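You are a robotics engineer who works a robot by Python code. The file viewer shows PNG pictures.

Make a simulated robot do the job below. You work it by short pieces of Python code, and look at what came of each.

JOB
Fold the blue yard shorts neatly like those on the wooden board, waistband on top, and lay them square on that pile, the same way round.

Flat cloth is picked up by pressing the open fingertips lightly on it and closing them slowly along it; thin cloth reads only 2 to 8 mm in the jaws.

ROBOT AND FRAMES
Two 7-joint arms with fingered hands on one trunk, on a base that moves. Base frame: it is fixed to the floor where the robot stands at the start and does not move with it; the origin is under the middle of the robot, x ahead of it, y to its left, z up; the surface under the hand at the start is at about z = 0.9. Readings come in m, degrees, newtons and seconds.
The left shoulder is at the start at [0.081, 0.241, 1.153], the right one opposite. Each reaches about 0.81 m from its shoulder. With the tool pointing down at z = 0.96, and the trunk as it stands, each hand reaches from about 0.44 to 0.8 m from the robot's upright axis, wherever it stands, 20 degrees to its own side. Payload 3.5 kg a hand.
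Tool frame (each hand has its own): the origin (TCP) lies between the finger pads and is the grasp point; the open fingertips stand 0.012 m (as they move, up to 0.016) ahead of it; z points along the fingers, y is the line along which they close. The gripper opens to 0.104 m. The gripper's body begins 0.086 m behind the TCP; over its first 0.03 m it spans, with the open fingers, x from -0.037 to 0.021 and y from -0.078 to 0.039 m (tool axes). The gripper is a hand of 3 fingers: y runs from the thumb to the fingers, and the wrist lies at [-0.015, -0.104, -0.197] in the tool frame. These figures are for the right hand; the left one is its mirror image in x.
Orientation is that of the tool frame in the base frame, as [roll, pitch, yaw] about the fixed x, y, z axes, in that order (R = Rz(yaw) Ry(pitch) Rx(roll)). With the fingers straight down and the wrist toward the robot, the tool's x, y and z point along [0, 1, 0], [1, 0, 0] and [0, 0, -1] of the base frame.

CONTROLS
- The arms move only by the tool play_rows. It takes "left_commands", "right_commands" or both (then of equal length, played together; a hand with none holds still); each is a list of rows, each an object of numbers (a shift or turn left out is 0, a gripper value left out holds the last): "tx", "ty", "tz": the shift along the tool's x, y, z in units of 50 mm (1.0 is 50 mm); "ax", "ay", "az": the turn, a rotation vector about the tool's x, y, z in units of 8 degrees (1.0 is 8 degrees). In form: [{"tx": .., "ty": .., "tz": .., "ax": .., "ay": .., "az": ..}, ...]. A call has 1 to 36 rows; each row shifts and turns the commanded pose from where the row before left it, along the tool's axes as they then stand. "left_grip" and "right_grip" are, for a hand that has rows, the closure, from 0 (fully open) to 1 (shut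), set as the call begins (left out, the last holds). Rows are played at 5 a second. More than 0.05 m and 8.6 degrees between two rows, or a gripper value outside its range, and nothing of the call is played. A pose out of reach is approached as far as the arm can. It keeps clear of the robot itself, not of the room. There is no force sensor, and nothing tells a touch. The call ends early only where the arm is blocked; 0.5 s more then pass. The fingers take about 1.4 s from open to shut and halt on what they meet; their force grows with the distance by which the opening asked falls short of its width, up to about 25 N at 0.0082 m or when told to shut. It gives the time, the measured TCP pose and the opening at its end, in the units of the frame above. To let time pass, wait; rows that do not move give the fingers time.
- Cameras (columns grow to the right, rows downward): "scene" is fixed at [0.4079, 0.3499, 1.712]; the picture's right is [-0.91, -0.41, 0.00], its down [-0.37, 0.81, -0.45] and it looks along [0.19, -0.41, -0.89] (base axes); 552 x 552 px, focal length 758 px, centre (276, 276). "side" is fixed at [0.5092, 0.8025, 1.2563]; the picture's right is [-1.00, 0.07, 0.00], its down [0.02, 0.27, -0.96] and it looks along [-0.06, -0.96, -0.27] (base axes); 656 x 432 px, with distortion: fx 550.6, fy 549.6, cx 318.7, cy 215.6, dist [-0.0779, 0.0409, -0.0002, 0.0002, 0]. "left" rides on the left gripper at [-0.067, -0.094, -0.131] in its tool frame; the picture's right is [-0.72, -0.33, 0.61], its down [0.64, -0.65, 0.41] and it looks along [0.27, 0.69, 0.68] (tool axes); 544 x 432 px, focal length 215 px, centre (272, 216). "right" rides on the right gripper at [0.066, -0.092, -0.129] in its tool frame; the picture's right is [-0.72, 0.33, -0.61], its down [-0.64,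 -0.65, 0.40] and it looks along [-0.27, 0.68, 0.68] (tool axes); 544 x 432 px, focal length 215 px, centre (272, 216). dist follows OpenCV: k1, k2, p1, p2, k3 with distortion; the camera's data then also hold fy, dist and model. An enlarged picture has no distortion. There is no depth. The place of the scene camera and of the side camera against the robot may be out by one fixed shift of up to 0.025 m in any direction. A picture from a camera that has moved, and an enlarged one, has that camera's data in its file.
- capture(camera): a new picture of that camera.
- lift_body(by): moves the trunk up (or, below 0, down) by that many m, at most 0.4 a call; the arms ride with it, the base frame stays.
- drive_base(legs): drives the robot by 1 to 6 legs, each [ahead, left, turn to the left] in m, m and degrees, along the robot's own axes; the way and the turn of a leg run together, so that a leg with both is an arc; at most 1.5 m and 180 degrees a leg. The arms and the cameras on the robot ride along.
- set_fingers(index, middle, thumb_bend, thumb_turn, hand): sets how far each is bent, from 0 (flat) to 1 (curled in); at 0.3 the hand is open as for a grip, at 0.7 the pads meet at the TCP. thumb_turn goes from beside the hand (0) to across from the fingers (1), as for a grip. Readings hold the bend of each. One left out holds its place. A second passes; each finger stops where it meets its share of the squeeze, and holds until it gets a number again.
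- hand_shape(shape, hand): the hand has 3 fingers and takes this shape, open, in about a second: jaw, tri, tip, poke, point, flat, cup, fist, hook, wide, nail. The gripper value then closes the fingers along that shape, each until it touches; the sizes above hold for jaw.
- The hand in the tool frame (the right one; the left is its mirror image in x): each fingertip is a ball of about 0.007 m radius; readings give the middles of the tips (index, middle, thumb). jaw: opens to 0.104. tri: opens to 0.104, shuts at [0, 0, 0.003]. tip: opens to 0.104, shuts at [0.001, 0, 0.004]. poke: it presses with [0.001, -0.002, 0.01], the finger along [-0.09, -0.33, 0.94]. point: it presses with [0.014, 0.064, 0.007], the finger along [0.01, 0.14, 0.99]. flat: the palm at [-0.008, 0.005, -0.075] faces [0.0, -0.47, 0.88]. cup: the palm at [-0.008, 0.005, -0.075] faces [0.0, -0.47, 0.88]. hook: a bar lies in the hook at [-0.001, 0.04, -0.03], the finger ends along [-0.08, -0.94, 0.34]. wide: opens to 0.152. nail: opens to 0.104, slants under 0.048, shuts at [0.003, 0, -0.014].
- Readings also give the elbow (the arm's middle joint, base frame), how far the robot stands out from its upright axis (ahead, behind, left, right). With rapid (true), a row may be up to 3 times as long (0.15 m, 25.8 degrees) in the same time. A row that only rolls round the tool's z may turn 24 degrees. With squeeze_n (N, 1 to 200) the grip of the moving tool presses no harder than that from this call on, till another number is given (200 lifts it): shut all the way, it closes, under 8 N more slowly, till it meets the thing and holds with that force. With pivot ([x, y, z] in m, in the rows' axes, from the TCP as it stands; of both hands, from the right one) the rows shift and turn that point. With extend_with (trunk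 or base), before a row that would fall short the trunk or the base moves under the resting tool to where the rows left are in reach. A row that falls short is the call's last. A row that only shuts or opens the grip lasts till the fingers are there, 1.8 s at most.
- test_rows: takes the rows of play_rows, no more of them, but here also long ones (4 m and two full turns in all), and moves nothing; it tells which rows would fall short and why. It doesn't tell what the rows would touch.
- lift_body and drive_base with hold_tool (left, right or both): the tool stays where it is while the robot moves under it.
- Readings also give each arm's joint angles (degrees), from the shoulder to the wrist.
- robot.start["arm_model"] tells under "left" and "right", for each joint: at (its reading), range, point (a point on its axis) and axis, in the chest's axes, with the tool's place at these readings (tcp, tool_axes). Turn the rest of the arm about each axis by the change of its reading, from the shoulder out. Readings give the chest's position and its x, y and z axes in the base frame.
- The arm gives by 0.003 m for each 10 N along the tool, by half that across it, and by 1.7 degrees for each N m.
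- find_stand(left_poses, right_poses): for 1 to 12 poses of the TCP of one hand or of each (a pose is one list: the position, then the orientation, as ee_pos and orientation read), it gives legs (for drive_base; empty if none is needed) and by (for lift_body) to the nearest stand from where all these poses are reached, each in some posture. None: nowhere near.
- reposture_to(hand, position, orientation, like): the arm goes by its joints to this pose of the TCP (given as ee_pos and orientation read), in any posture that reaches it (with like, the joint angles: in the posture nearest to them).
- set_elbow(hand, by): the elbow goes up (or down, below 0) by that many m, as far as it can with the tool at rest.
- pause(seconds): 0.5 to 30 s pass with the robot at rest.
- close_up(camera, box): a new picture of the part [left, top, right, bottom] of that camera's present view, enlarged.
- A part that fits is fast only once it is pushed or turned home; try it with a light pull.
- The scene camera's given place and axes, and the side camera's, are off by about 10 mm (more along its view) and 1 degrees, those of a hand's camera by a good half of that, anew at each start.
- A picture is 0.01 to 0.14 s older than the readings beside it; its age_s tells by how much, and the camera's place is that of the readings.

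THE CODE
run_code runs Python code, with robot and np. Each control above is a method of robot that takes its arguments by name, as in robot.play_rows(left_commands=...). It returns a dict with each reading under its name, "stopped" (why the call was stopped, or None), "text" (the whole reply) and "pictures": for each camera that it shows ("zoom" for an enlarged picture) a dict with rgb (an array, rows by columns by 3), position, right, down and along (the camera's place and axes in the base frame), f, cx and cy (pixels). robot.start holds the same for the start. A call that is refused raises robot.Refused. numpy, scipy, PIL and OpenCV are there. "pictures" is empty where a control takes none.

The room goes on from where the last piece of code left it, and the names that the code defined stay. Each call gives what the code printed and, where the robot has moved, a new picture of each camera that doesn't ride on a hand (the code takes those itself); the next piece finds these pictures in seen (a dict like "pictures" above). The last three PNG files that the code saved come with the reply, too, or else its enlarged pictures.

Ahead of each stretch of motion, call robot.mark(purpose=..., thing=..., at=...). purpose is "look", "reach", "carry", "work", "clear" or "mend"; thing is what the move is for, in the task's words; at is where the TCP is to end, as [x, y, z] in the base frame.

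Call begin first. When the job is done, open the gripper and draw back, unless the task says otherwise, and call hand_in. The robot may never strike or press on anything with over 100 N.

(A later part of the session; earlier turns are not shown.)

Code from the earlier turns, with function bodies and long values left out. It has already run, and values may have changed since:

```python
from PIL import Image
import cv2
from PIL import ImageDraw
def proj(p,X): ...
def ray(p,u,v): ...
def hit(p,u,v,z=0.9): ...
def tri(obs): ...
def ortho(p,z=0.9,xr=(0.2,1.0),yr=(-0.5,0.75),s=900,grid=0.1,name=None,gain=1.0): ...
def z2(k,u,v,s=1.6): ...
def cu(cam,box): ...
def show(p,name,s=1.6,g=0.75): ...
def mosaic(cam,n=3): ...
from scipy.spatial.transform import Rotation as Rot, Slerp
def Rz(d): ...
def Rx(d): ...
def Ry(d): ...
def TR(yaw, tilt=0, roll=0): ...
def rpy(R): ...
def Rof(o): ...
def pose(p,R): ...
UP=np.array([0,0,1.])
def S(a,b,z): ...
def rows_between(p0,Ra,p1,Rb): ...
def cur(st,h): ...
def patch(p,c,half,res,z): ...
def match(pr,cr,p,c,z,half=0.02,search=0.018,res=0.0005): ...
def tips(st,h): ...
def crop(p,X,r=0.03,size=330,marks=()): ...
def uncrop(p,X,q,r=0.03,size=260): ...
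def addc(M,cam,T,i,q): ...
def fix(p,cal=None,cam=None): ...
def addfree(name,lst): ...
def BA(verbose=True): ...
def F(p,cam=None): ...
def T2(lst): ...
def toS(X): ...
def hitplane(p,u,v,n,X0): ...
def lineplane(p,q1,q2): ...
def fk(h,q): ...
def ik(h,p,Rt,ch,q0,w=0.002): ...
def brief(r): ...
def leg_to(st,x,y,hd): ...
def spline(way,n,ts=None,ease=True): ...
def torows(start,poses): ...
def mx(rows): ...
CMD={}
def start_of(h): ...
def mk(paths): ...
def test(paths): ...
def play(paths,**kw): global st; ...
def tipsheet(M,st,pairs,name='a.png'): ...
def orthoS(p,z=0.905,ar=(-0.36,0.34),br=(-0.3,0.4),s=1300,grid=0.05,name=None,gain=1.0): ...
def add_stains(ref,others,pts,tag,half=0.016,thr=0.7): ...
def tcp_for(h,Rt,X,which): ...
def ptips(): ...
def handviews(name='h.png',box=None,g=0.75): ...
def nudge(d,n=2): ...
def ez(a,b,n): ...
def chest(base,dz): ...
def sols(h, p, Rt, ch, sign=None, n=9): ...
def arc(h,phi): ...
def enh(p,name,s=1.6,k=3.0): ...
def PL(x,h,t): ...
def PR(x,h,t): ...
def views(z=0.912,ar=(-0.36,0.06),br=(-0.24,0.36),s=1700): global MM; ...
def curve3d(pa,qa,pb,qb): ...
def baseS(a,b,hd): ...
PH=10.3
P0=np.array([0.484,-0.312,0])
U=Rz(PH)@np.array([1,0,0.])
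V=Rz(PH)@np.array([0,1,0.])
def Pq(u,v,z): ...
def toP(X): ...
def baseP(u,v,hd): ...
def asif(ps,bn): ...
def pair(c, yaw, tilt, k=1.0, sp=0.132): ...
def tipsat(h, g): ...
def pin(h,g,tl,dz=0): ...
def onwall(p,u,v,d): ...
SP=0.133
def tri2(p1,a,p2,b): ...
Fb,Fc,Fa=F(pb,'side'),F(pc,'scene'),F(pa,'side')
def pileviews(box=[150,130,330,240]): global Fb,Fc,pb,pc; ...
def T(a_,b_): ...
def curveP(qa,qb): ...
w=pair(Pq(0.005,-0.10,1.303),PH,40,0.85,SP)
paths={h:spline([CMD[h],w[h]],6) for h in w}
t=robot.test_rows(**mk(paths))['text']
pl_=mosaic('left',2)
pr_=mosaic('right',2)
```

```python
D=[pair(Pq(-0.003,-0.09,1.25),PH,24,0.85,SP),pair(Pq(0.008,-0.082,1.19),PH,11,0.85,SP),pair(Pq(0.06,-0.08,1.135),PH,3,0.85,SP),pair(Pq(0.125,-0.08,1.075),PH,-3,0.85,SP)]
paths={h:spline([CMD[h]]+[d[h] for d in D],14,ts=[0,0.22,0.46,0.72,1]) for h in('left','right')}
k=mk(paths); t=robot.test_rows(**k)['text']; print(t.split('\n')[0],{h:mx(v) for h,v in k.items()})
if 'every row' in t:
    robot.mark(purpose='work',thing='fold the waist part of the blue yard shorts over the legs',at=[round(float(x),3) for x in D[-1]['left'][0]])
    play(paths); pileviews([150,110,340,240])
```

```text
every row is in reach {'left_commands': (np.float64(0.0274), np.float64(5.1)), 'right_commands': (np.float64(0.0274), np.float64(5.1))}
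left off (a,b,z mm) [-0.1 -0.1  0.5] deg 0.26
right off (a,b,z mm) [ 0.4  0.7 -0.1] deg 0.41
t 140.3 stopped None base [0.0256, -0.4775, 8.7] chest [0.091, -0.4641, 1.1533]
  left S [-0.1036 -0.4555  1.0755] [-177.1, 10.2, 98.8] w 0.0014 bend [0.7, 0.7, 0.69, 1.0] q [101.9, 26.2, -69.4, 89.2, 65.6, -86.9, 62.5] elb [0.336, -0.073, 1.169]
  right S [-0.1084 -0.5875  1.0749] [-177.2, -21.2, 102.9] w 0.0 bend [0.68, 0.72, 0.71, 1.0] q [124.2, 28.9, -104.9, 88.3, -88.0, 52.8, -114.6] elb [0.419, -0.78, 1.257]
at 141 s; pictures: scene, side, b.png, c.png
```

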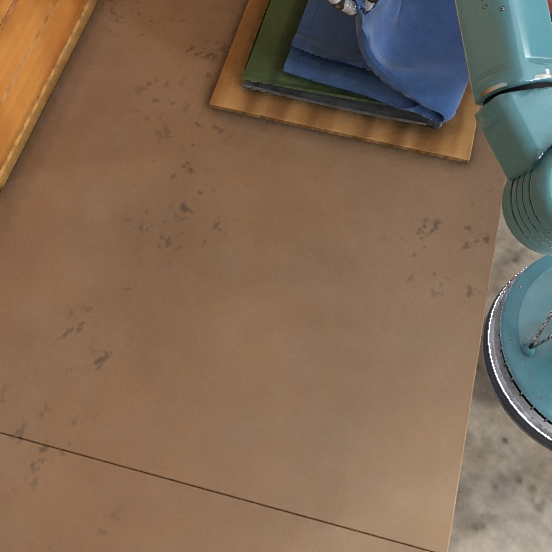

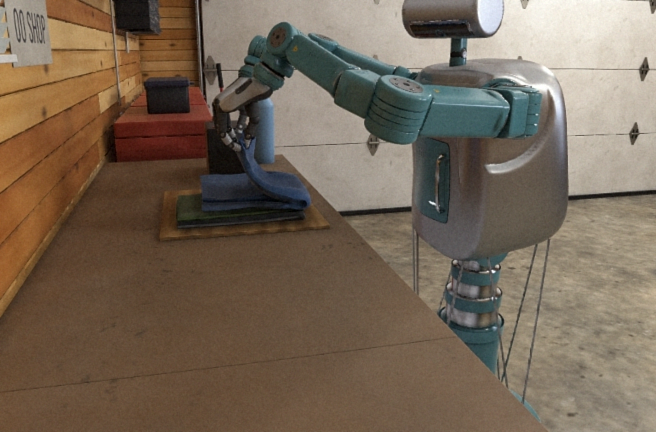

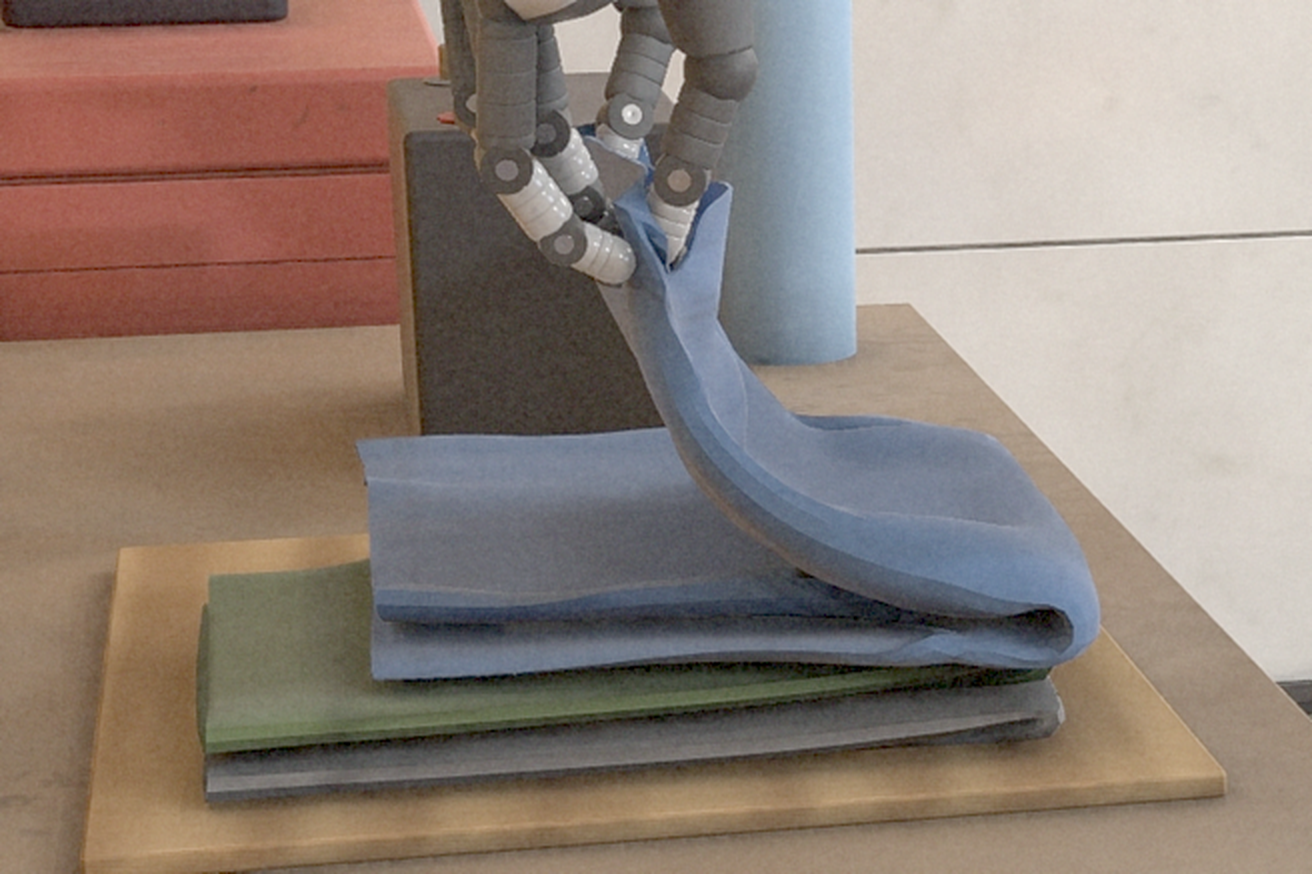

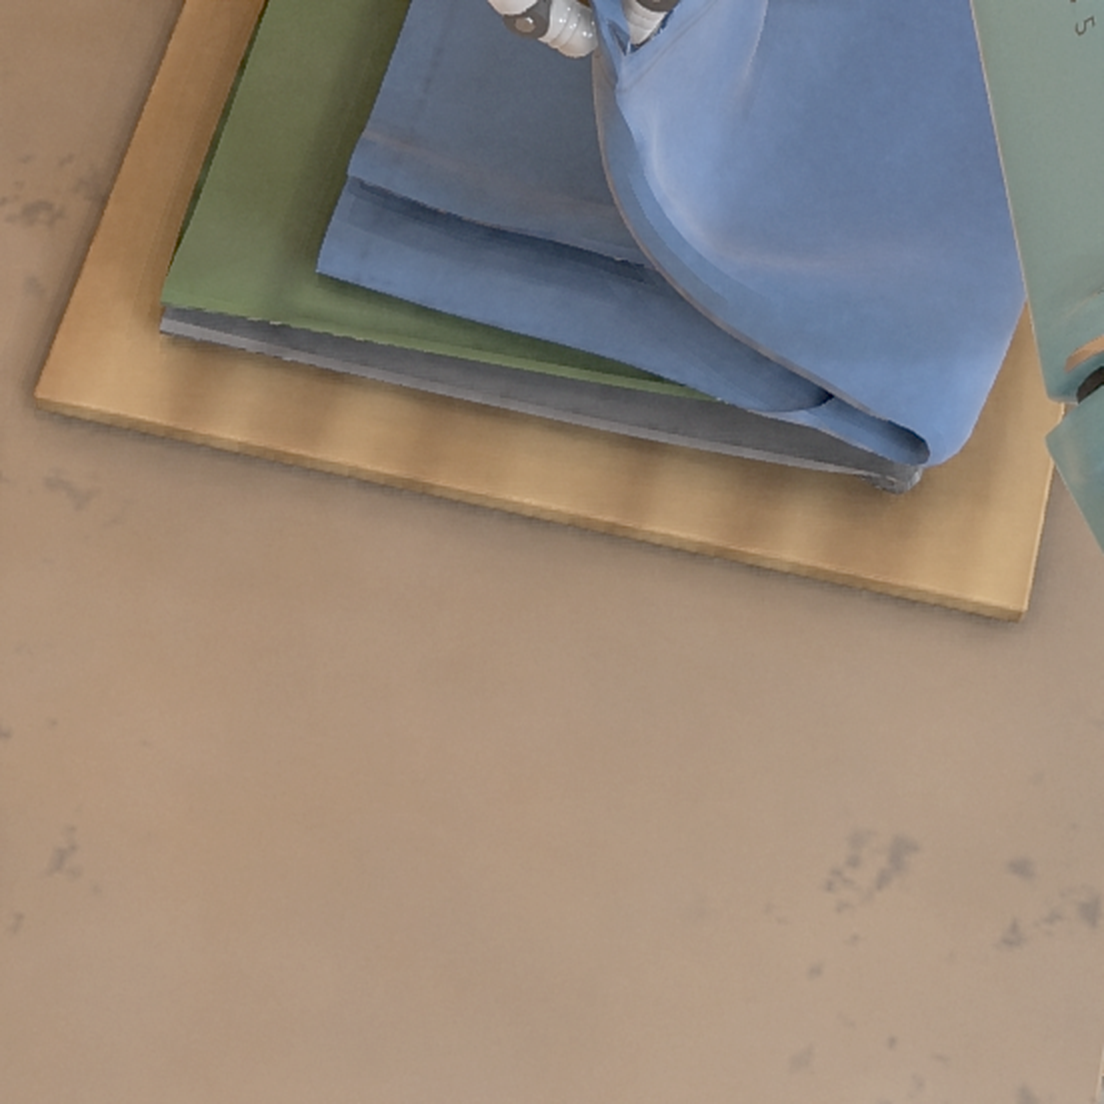

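```python
T((372,678),(316,271)); T((1074,635),(930,452)); T((943,631),(832,396))
def orthoP(p,z=0.955,ur=(-0.08,0.34),vr=(-0.37,0.08),s=2200,grid=0.02,name=None,gain=1.3,outline=True):
    H=int((ur[1]-ur[0])*s);W_=int((vr[1]-vr[0])*s)
    uu,vv=np.meshgrid(ur[1]-(np.arange(H)+.5)/s,vr[1]-(np.arange(W_)+.5)/s,indexing='ij')
    X=P0+uu[...,None]*U+vv[...,None]*V+z*UP
    uv=proj(p,X).astype(np.float32)
    im=cv2.remap(p['rgb'],uv[...,0]-.5,uv[...,1]-.5,cv2.INTER_CUBIC)
    I=Image.fromarray(np.clip(im*float(gain),0,255).astype(np.uint8)); D_=ImageDraw.Draw(I,'RGBA')
    for x in np.arange(np.ceil(ur[0]/grid-1e-6)*grid,ur[1]+1e-6,grid):
        r=(ur[1]-x)*s;D_.line([0,r,W_,r],fill=(255,255,255,45));D_.text((2,r-11),f'{x:.2f}',fill=(255,255,0,255))
    for y in np.arange(np.ceil(vr[0]/grid-1e-6)*grid,vr[1]+1e-6,grid):
        c=(vr[1]-y)*s;D_.line([c,0,c,H],fill=(255,255,255,45));D_.text((c+2,2),f'{y:.2f}',fill=(255,255,0,255))
    if outline:
        o=[(0,0.004),(0.262,0.013),(0.262,-0.175),(0.196,-0.21),(0.196,-0.285),(0.184,-0.304),(0,-0.275),(0,0.004)]
        D_.line([((vr[1]-v)*s,(ur[1]-u)*s) for u,v in o],fill=(255,60,60,200),width=1)
    if name:I.save(name)
    return I
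MM={c:mosaic(c,2) for c in['left','right']}
orthoP(F(MM['right']),name='a.png'); orthoP(F(MM['left']),name='b.png')
Image.fromarray((255*(np.hstack([MM['left']['rgb'],MM['right']['rgb']])/255.)**0.7).astype(np.uint8)).resize((1632,648)).save('c.png')
```

```text
[ 0.2132 -0.0051  0.9438] 0.0004
[-0.0027  0.0235  0.9512] 0.0008
[0.0343 0.0074 0.9503] 0.0032
at 141 s; pictures: a.png, b.png, c.png
```

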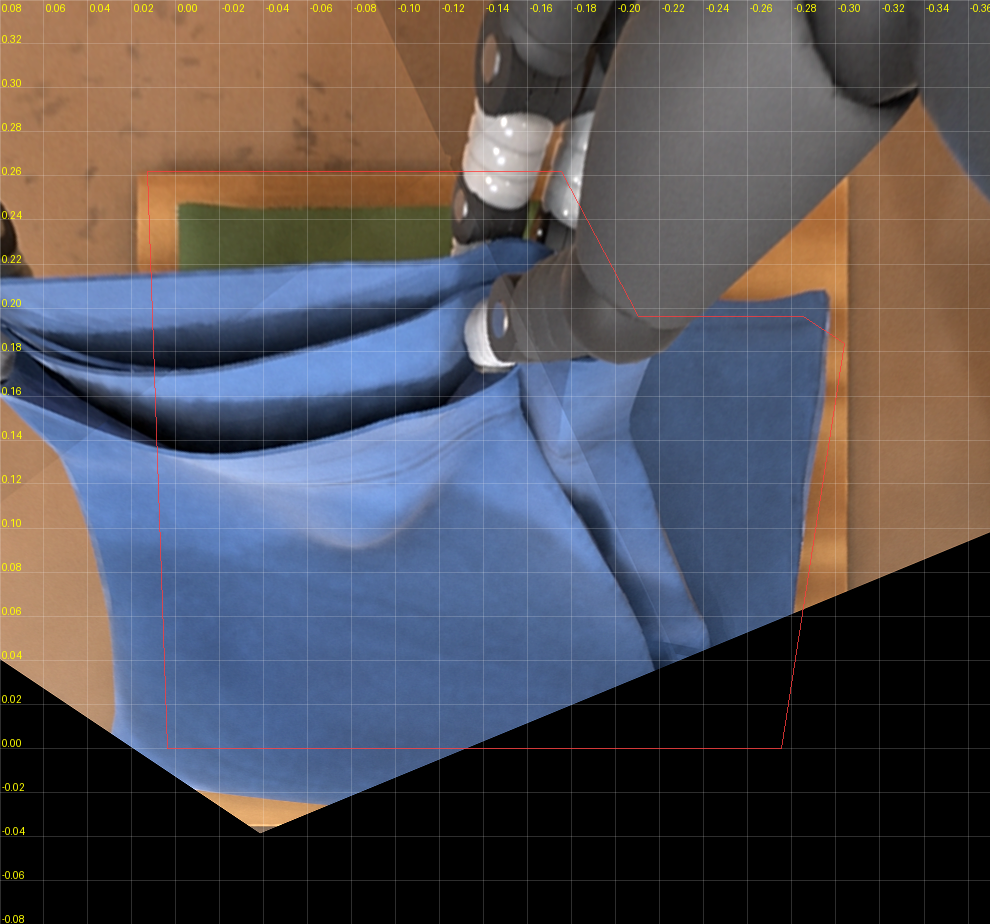

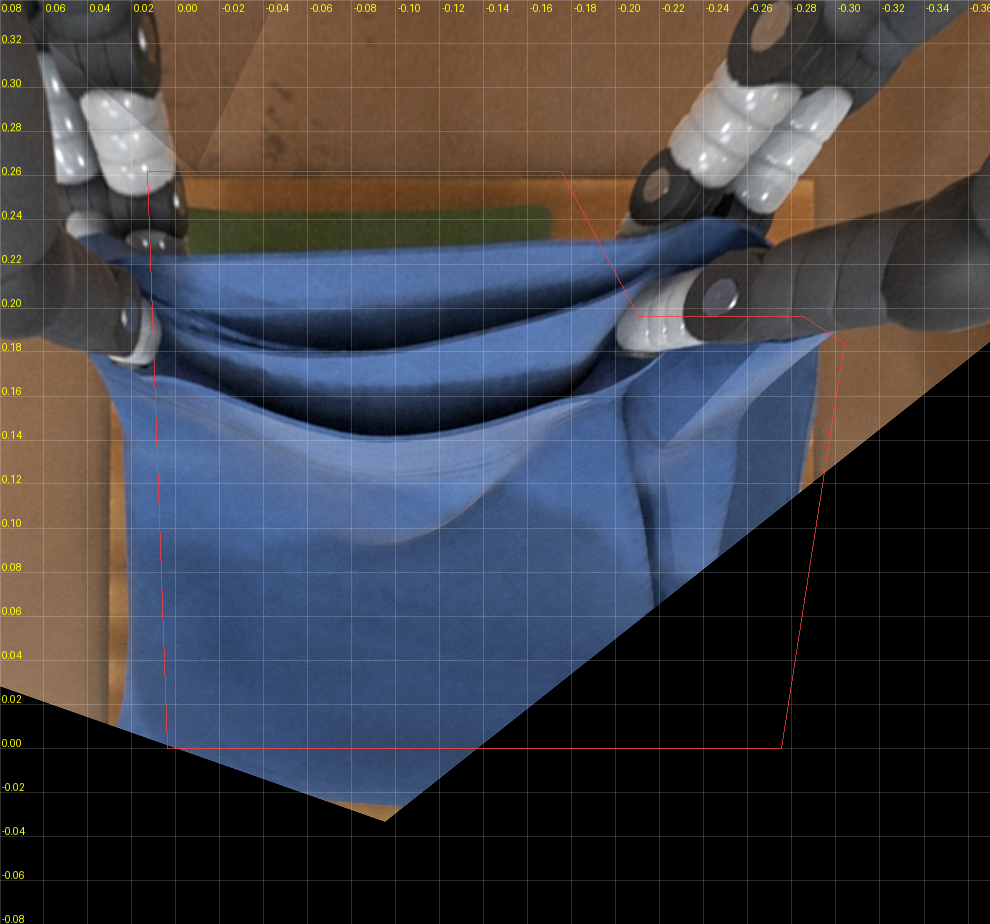

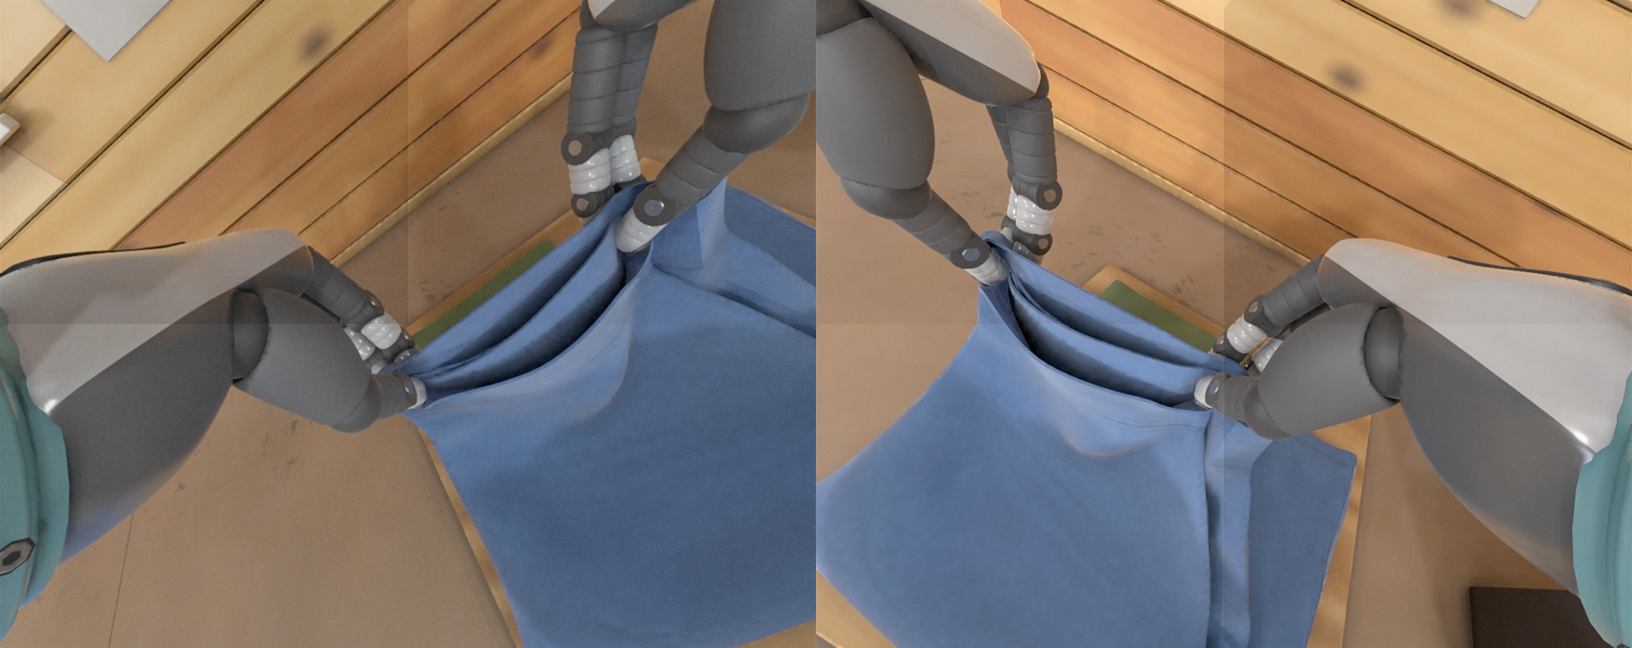

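```python
D=[pair(Pq(0.18,-0.081,1.045),PH,-6,0.85,SP),pair(Pq(0.222,-0.082,0.99),PH,-7,0.85,SP)]
paths={h:spline([CMD[h]]+[d[h] for d in D],7,ts=[0,0.48,1]) for h in('left','right')}
k=mk(paths); t=robot.test_rows(**k)['text']; print(t.split('\n')[0])
if 'every row' in t:
    robot.mark(purpose='work',thing='fold the waist part of the blue yard shorts over the legs',at=[round(float(x),3) for x in D[-1]['left'][0]])
    play(paths); pileviews([150,130,330,240])
    MM={c:mosaic(c,2) for c in['left','right']}
    orthoP(F(MM['right']),name='a.png')
```

```text
every row is in reach
left off (a,b,z mm) [-0.2 -0.2  0.6] deg 0.26
right off (a,b,z mm) [-0.2  0.8  0.9] deg 0.22
t 143.1 stopped None base [0.0256, -0.4775, 8.7] chest [0.0909, -0.4641, 1.1533]
  left S [-0.0068 -0.4614  0.9906] [-173.0, 9.9, 99.8] w 0.0014 bend [0.71, 0.7, 0.69, 1.0] q [96.5, 12.0, -70.8, 52.1, 63.7, -73.1, 42.3] elb [0.366, -0.142, 1.141]
  right S [-0.0121 -0.5933  0.9909] [-172.6, -20.9, 101.3] w 0.0 bend [0.68, 0.72, 0.71, 1.0] q [107.3, 12.7, -100.3, 48.2, -78.9, 52.6, -142.3] elb [0.448, -0.691, 1.183]
at 143 s; pictures: scene, side, b.png, c.png, a.png
```

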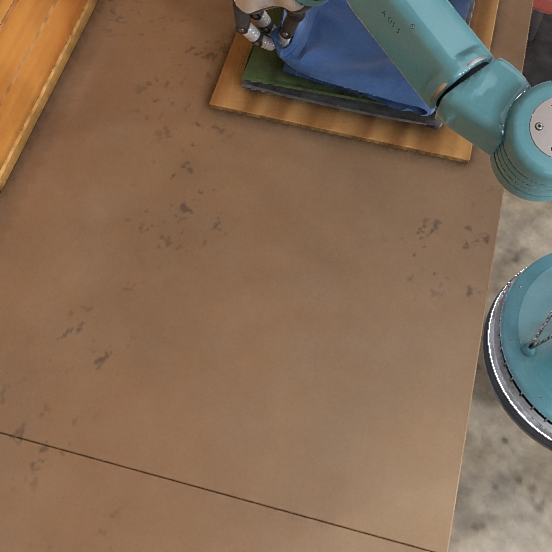

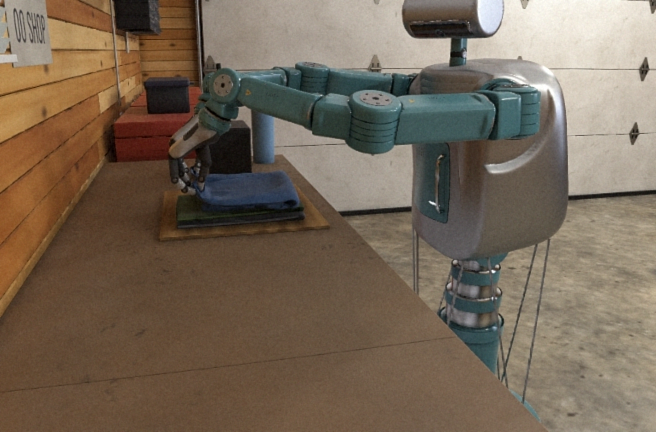

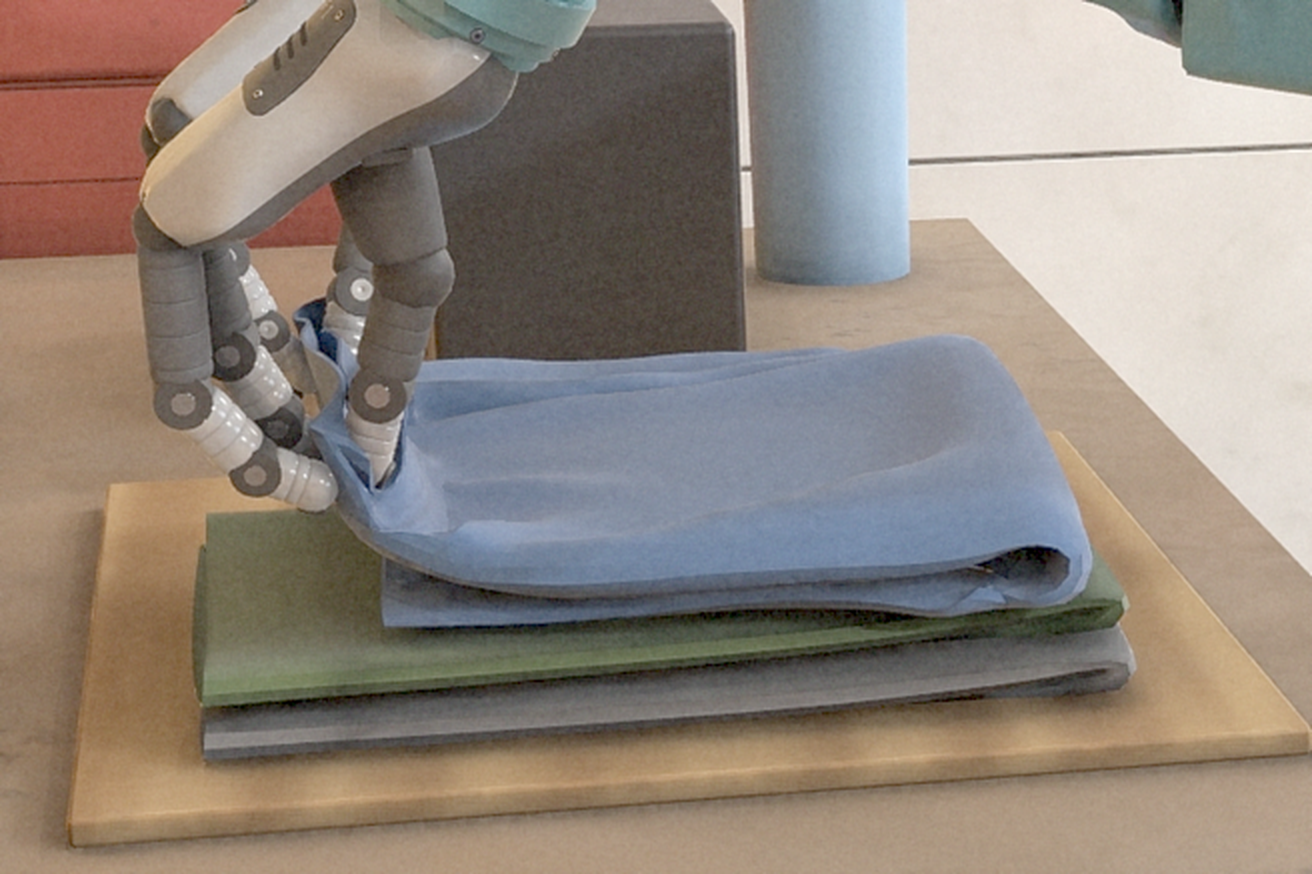

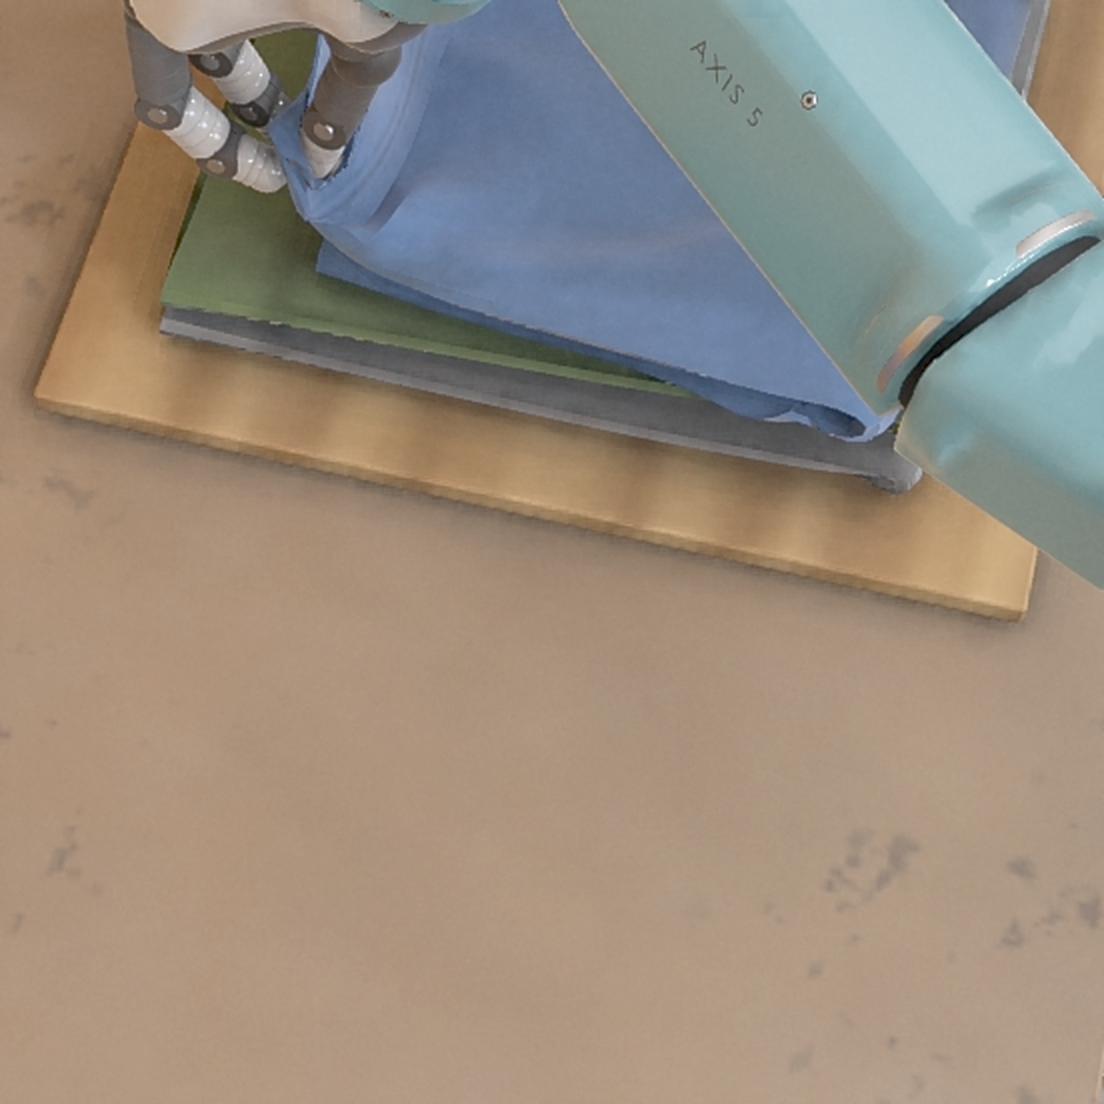

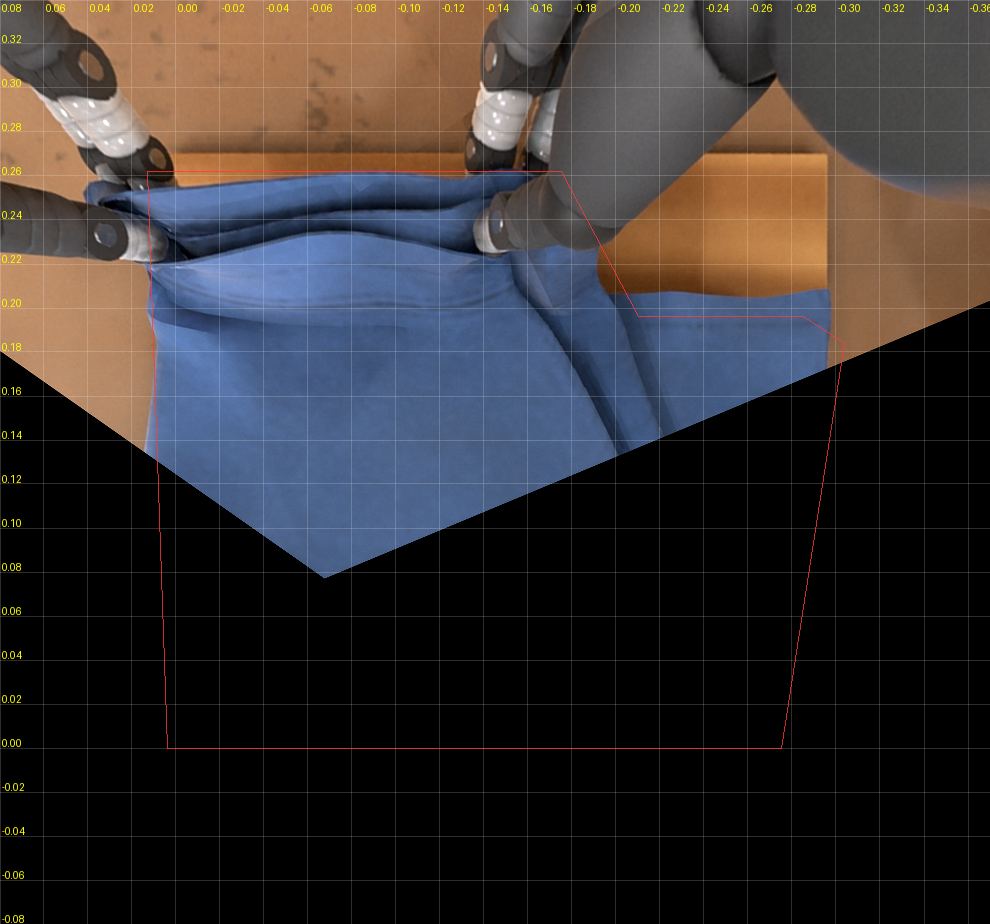

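```python
w=pair(Pq(0.231,-0.081,0.968),PH,-6,0.85,SP)
paths={h:spline([CMD[h],w[h]],3) for h in w}
t=robot.test_rows(**mk(paths))['text']; print(t.split('\n')[0])
if 'every row' in t:
    robot.mark(purpose='carry',thing='waistband of the blue yard shorts down on the pile',at=[round(float(x),3) for x in w['left'][0]])
    play(paths)
    robot.mark(purpose='clear',thing='let go of the blue yard shorts',at=[round(float(x),3) for x in w['left'][0]])
    st=robot.set_fingers(index=0.36,middle=0.36,hand='left')
    st=robot.set_fingers(index=0.36,middle=0.36,hand='right'); brief(st)
    for h in('left','right'): print(h,[toP(x).round(4).tolist() for x in tips(st,h)])
    pileviews([150,130,330,240]); handviews('a.png')
```

```text
every row is in reach
left off (a,b,z mm) [-0.  -0.2  0.2] deg 0.21
right off (a,b,z mm) [0.6 0.4 0.3] deg 0.21
t 144.8 stopped None base [0.0256, -0.4775, 8.7] chest [0.0908, -0.4641, 1.1533]
  left S [ 0.0024 -0.4608  0.9682] [-174.1, 10.1, 99.6] w 0.0014 bend [0.71, 0.7, 0.69, 1.0] q [94.3, 11.3, -71.0, 49.9, 62.2, -69.5, 41.2] elb [0.366, -0.146, 1.129]
  right S [-0.0023 -0.5931  0.9683] [-173.5, -21.3, 101.6] w 0.0 bend [0.68, 0.72, 0.71, 1.0] q [104.3, 10.8, -99.9, 44.0, -79.0, 50.3, -145.1] elb [0.449, -0.682, 1.167]
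t 147.4 stopped None base [0.0256, -0.4775, 8.7] chest [0.091, -0.4641, 1.1533]
  left S [ 0.0026 -0.4609  0.9681] [-174.1, 10.1, 99.6] w 0.019 bend [0.36, 0.36, 1.0, 0.85] q [94.3, 11.3, -71.0, 50.0, 62.2, -69.5, 41.2] elb [0.366, -0.145, 1.129]
  right S [-0.002 -0.593  0.968] [-173.5, -21.2, 101.6] w 0.017 bend [0.36, 0.42, 0.9, 0.92] q [104.3, 10.8, -99.9, 44.0, -79.1, 50.2, -145.0] elb [0.449, -0.682, 1.167]
left [[0.281, -0.0236, 0.9601], [0.2818, -0.006, 0.9572], [0.2536, -0.0177, 0.9786]]
right [[0.2822, -0.1368, 0.9614], [0.2741, -0.1533, 0.9552], [0.2569, -0.1456, 0.9791]]
at 148 s; pictures: scene, side, b.png, c.png, a.png
```

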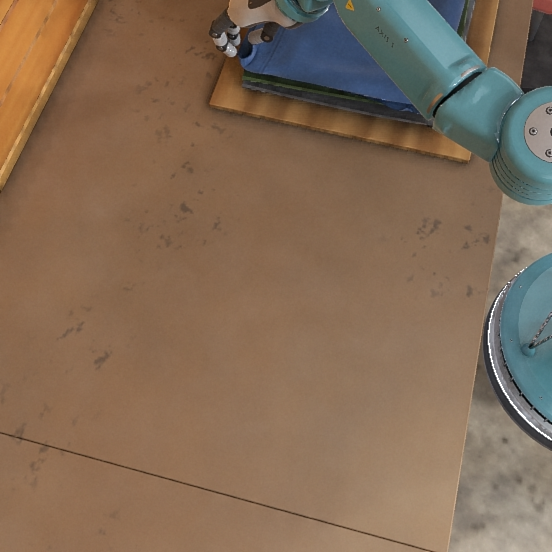

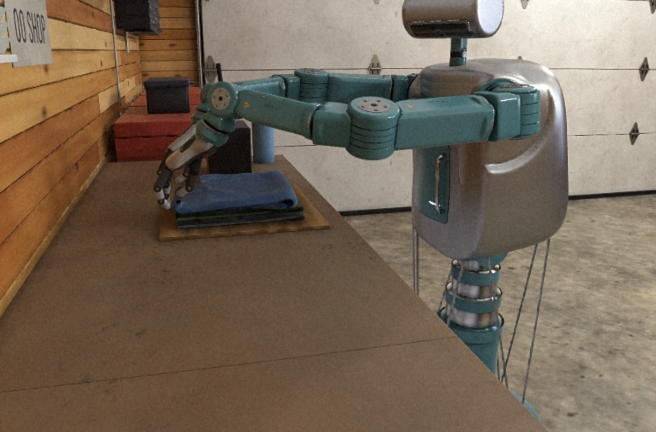

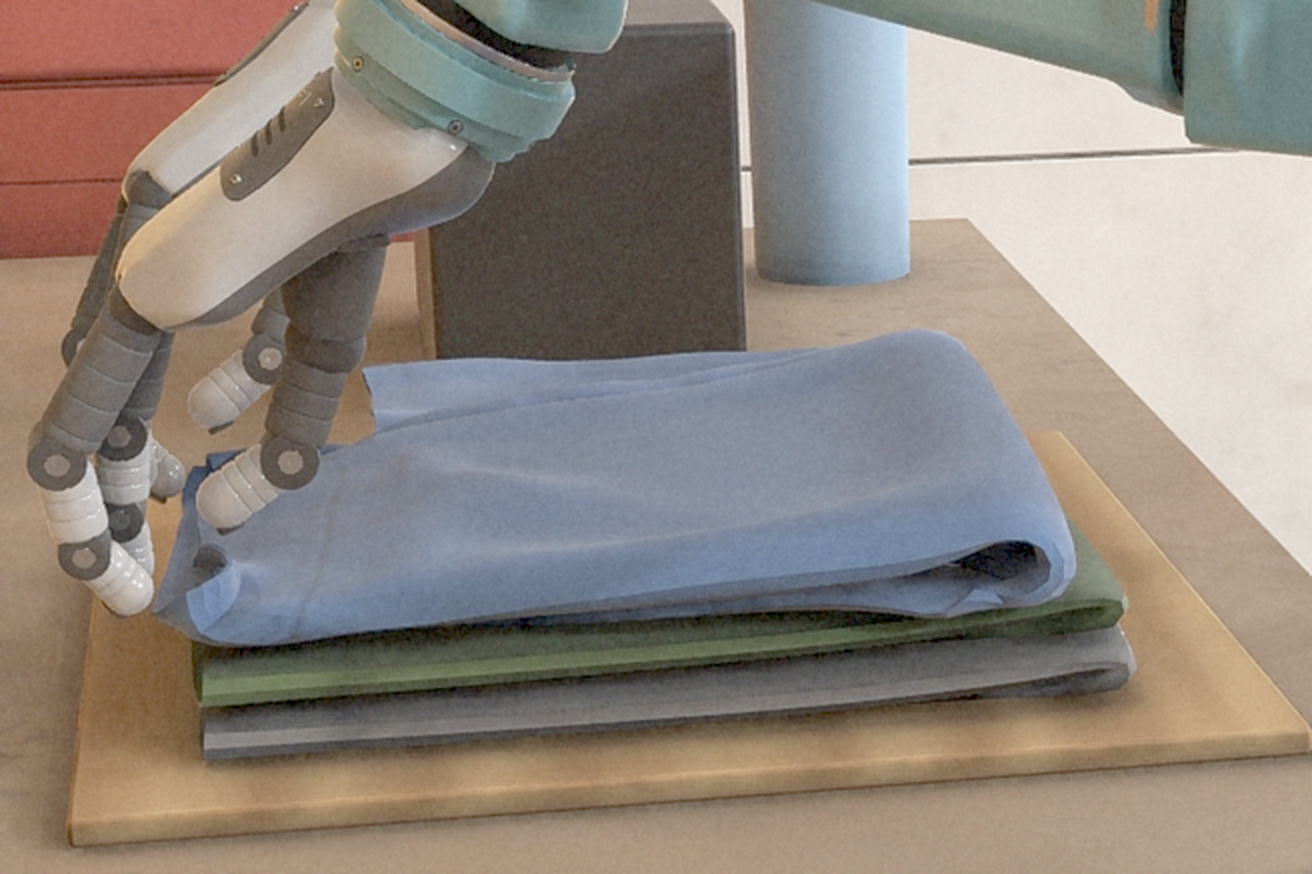

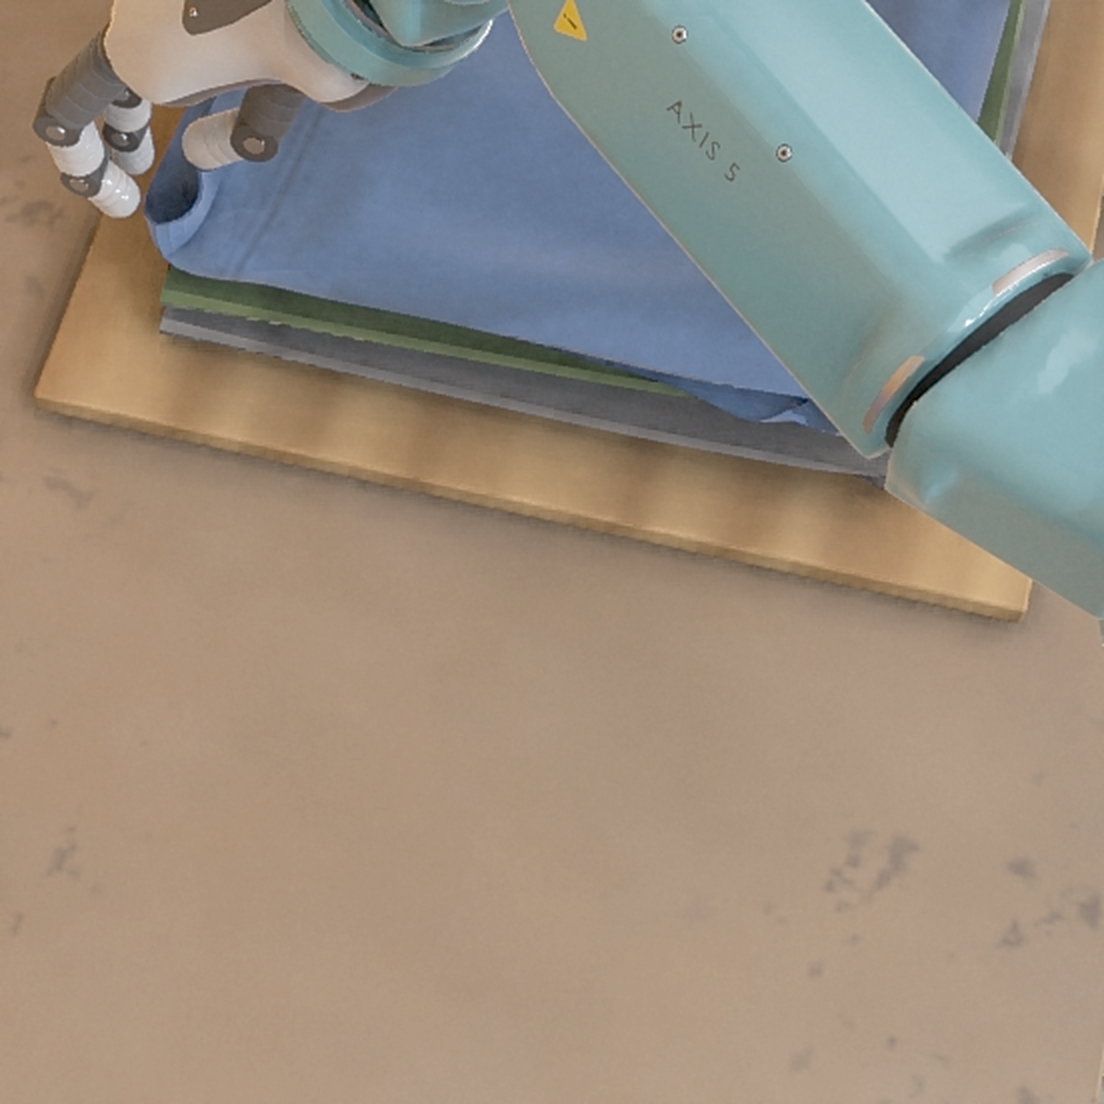

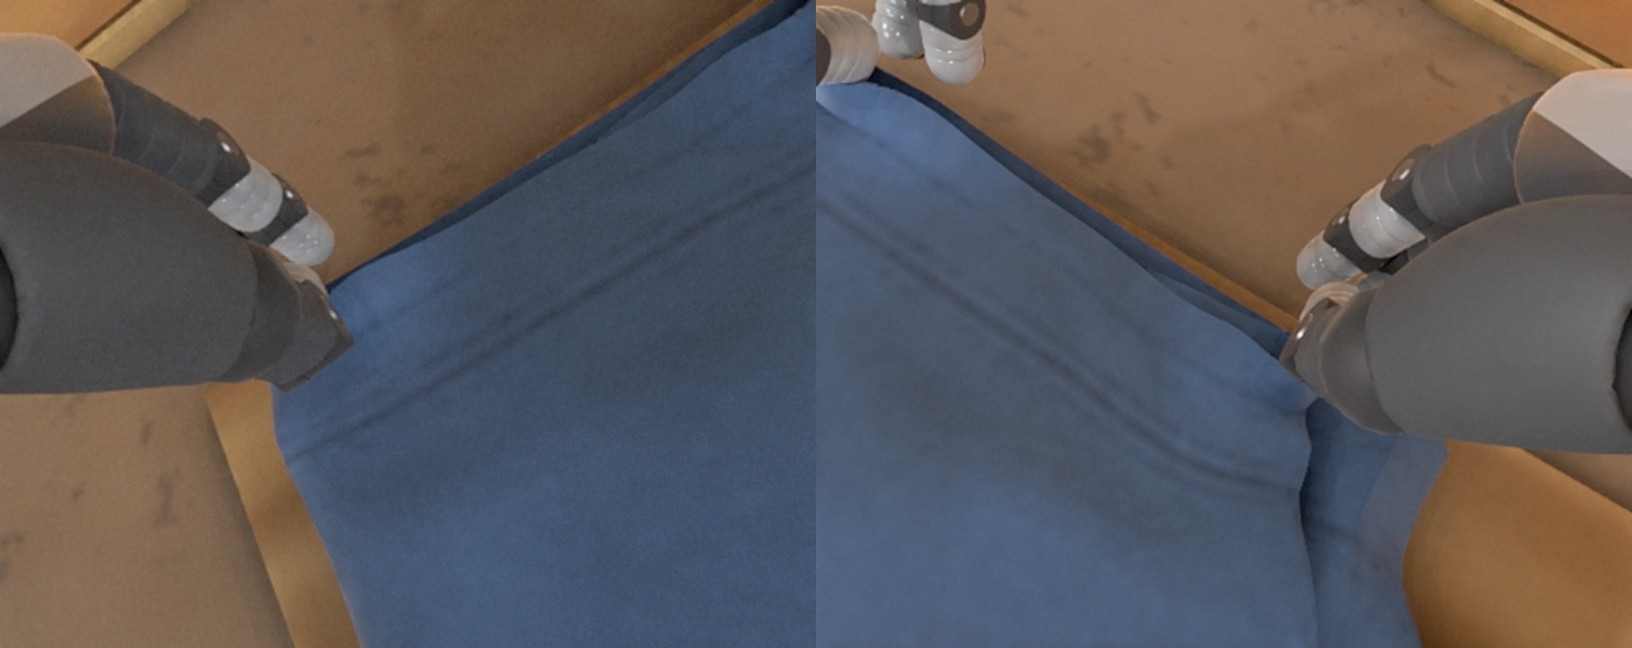

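```python
CMD.clear()
E={'left':(Pq(0.13,0.02,1.11),TR(PH,-6,-8)),'right':(Pq(0.13,-0.19,1.11),TR(PH,-6,14))}
robot.mark(purpose='clear',thing='draw back from the blue yard shorts',at=[round(float(x),3) for x in E['left'][0]])
up={h:(cur(st,h)[0]+0.04*UP,Rot.from_rotvec(np.radians(-3)*V).as_matrix()@cur(st,h)[1]) for h in E}
p1={h:spline([cur(st,h),up[h]],2,ease=False) for h in E}
p2={h:spline([up[h],E[h]],5) for h in E}
t=robot.test_rows(**mk({h:p1[h]+p2[h] for h in E}))['text']; print(t.split('\n')[0])
if 'every row' in t:
    play(p1); play(p2,left_grip=0,right_grip=0)
    pileviews([150,150,330,250])
    MM={c:mosaic(c,2) for c in['left','right']}
    a=orthoP(F(MM['left']),s=1800); b=orthoP(F(MM['right']),s=1800)
    Image.fromarray(np.hstack([np.array(a),np.array(b)])).save('a.png')
```

```text
every row is in reach
left off (a,b,z mm) [0.4 0.  0.3] deg 0.36
right off (a,b,z mm) [-0.  -0.6 -0.3] deg 0.33
t 148.5 stopped None base [0.0256, -0.4775, 8.7] chest [0.0911, -0.4642, 1.1533]
  left S [ 0.003  -0.4609  1.0084] [-176.9, 10.3, 99.2] w 0.019 bend [0.36, 0.36, 1.0, 0.85] q [97.1, 12.8, -69.7, 53.9, 61.2, -71.8, 43.0] elb [0.364, -0.138, 1.145]
  right S [-0.0021 -0.5936  1.0077] [-176.8, -20.8, 102.9] w 0.0177 bend [0.36, 0.36, 1.0, 0.83] q [108.6, 13.1, -100.1, 49.3, -81.1, 50.4, -141.3] elb [0.4471, -0.694, 1.19]
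left off (a,b,z mm) [0.2 1.2 0.2] deg 0.37
right off (a,b,z mm) [-0.7  0.3 -0.5] deg 0.03
t 149.9 stopped None base [0.0255, -0.4775, 8.7] chest [0.0912, -0.464, 1.1529]
  left S [-0.0969 -0.4209  1.1102] [-174.0, 8.1, 100.8] w 0.103 bend [0.31, 0.3, 0.3, 0.97] q [105.6, 26.5, -66.5, 82.7, 69.3, -93.0, 56.1] elb [0.333, -0.071, 1.188]
  right S [-0.1062 -0.6316  1.1095] [-173.8, -13.9, 98.8] w 0.0979 bend [0.32, 0.3, 0.34, 0.97] q [129.1, 28.1, -105.0, 81.4, -81.9, 64.2, -122.1] elb [0.41, -0.777, 1.278]
at 152 s; pictures: scene, side, b.png, c.png, a.png
```

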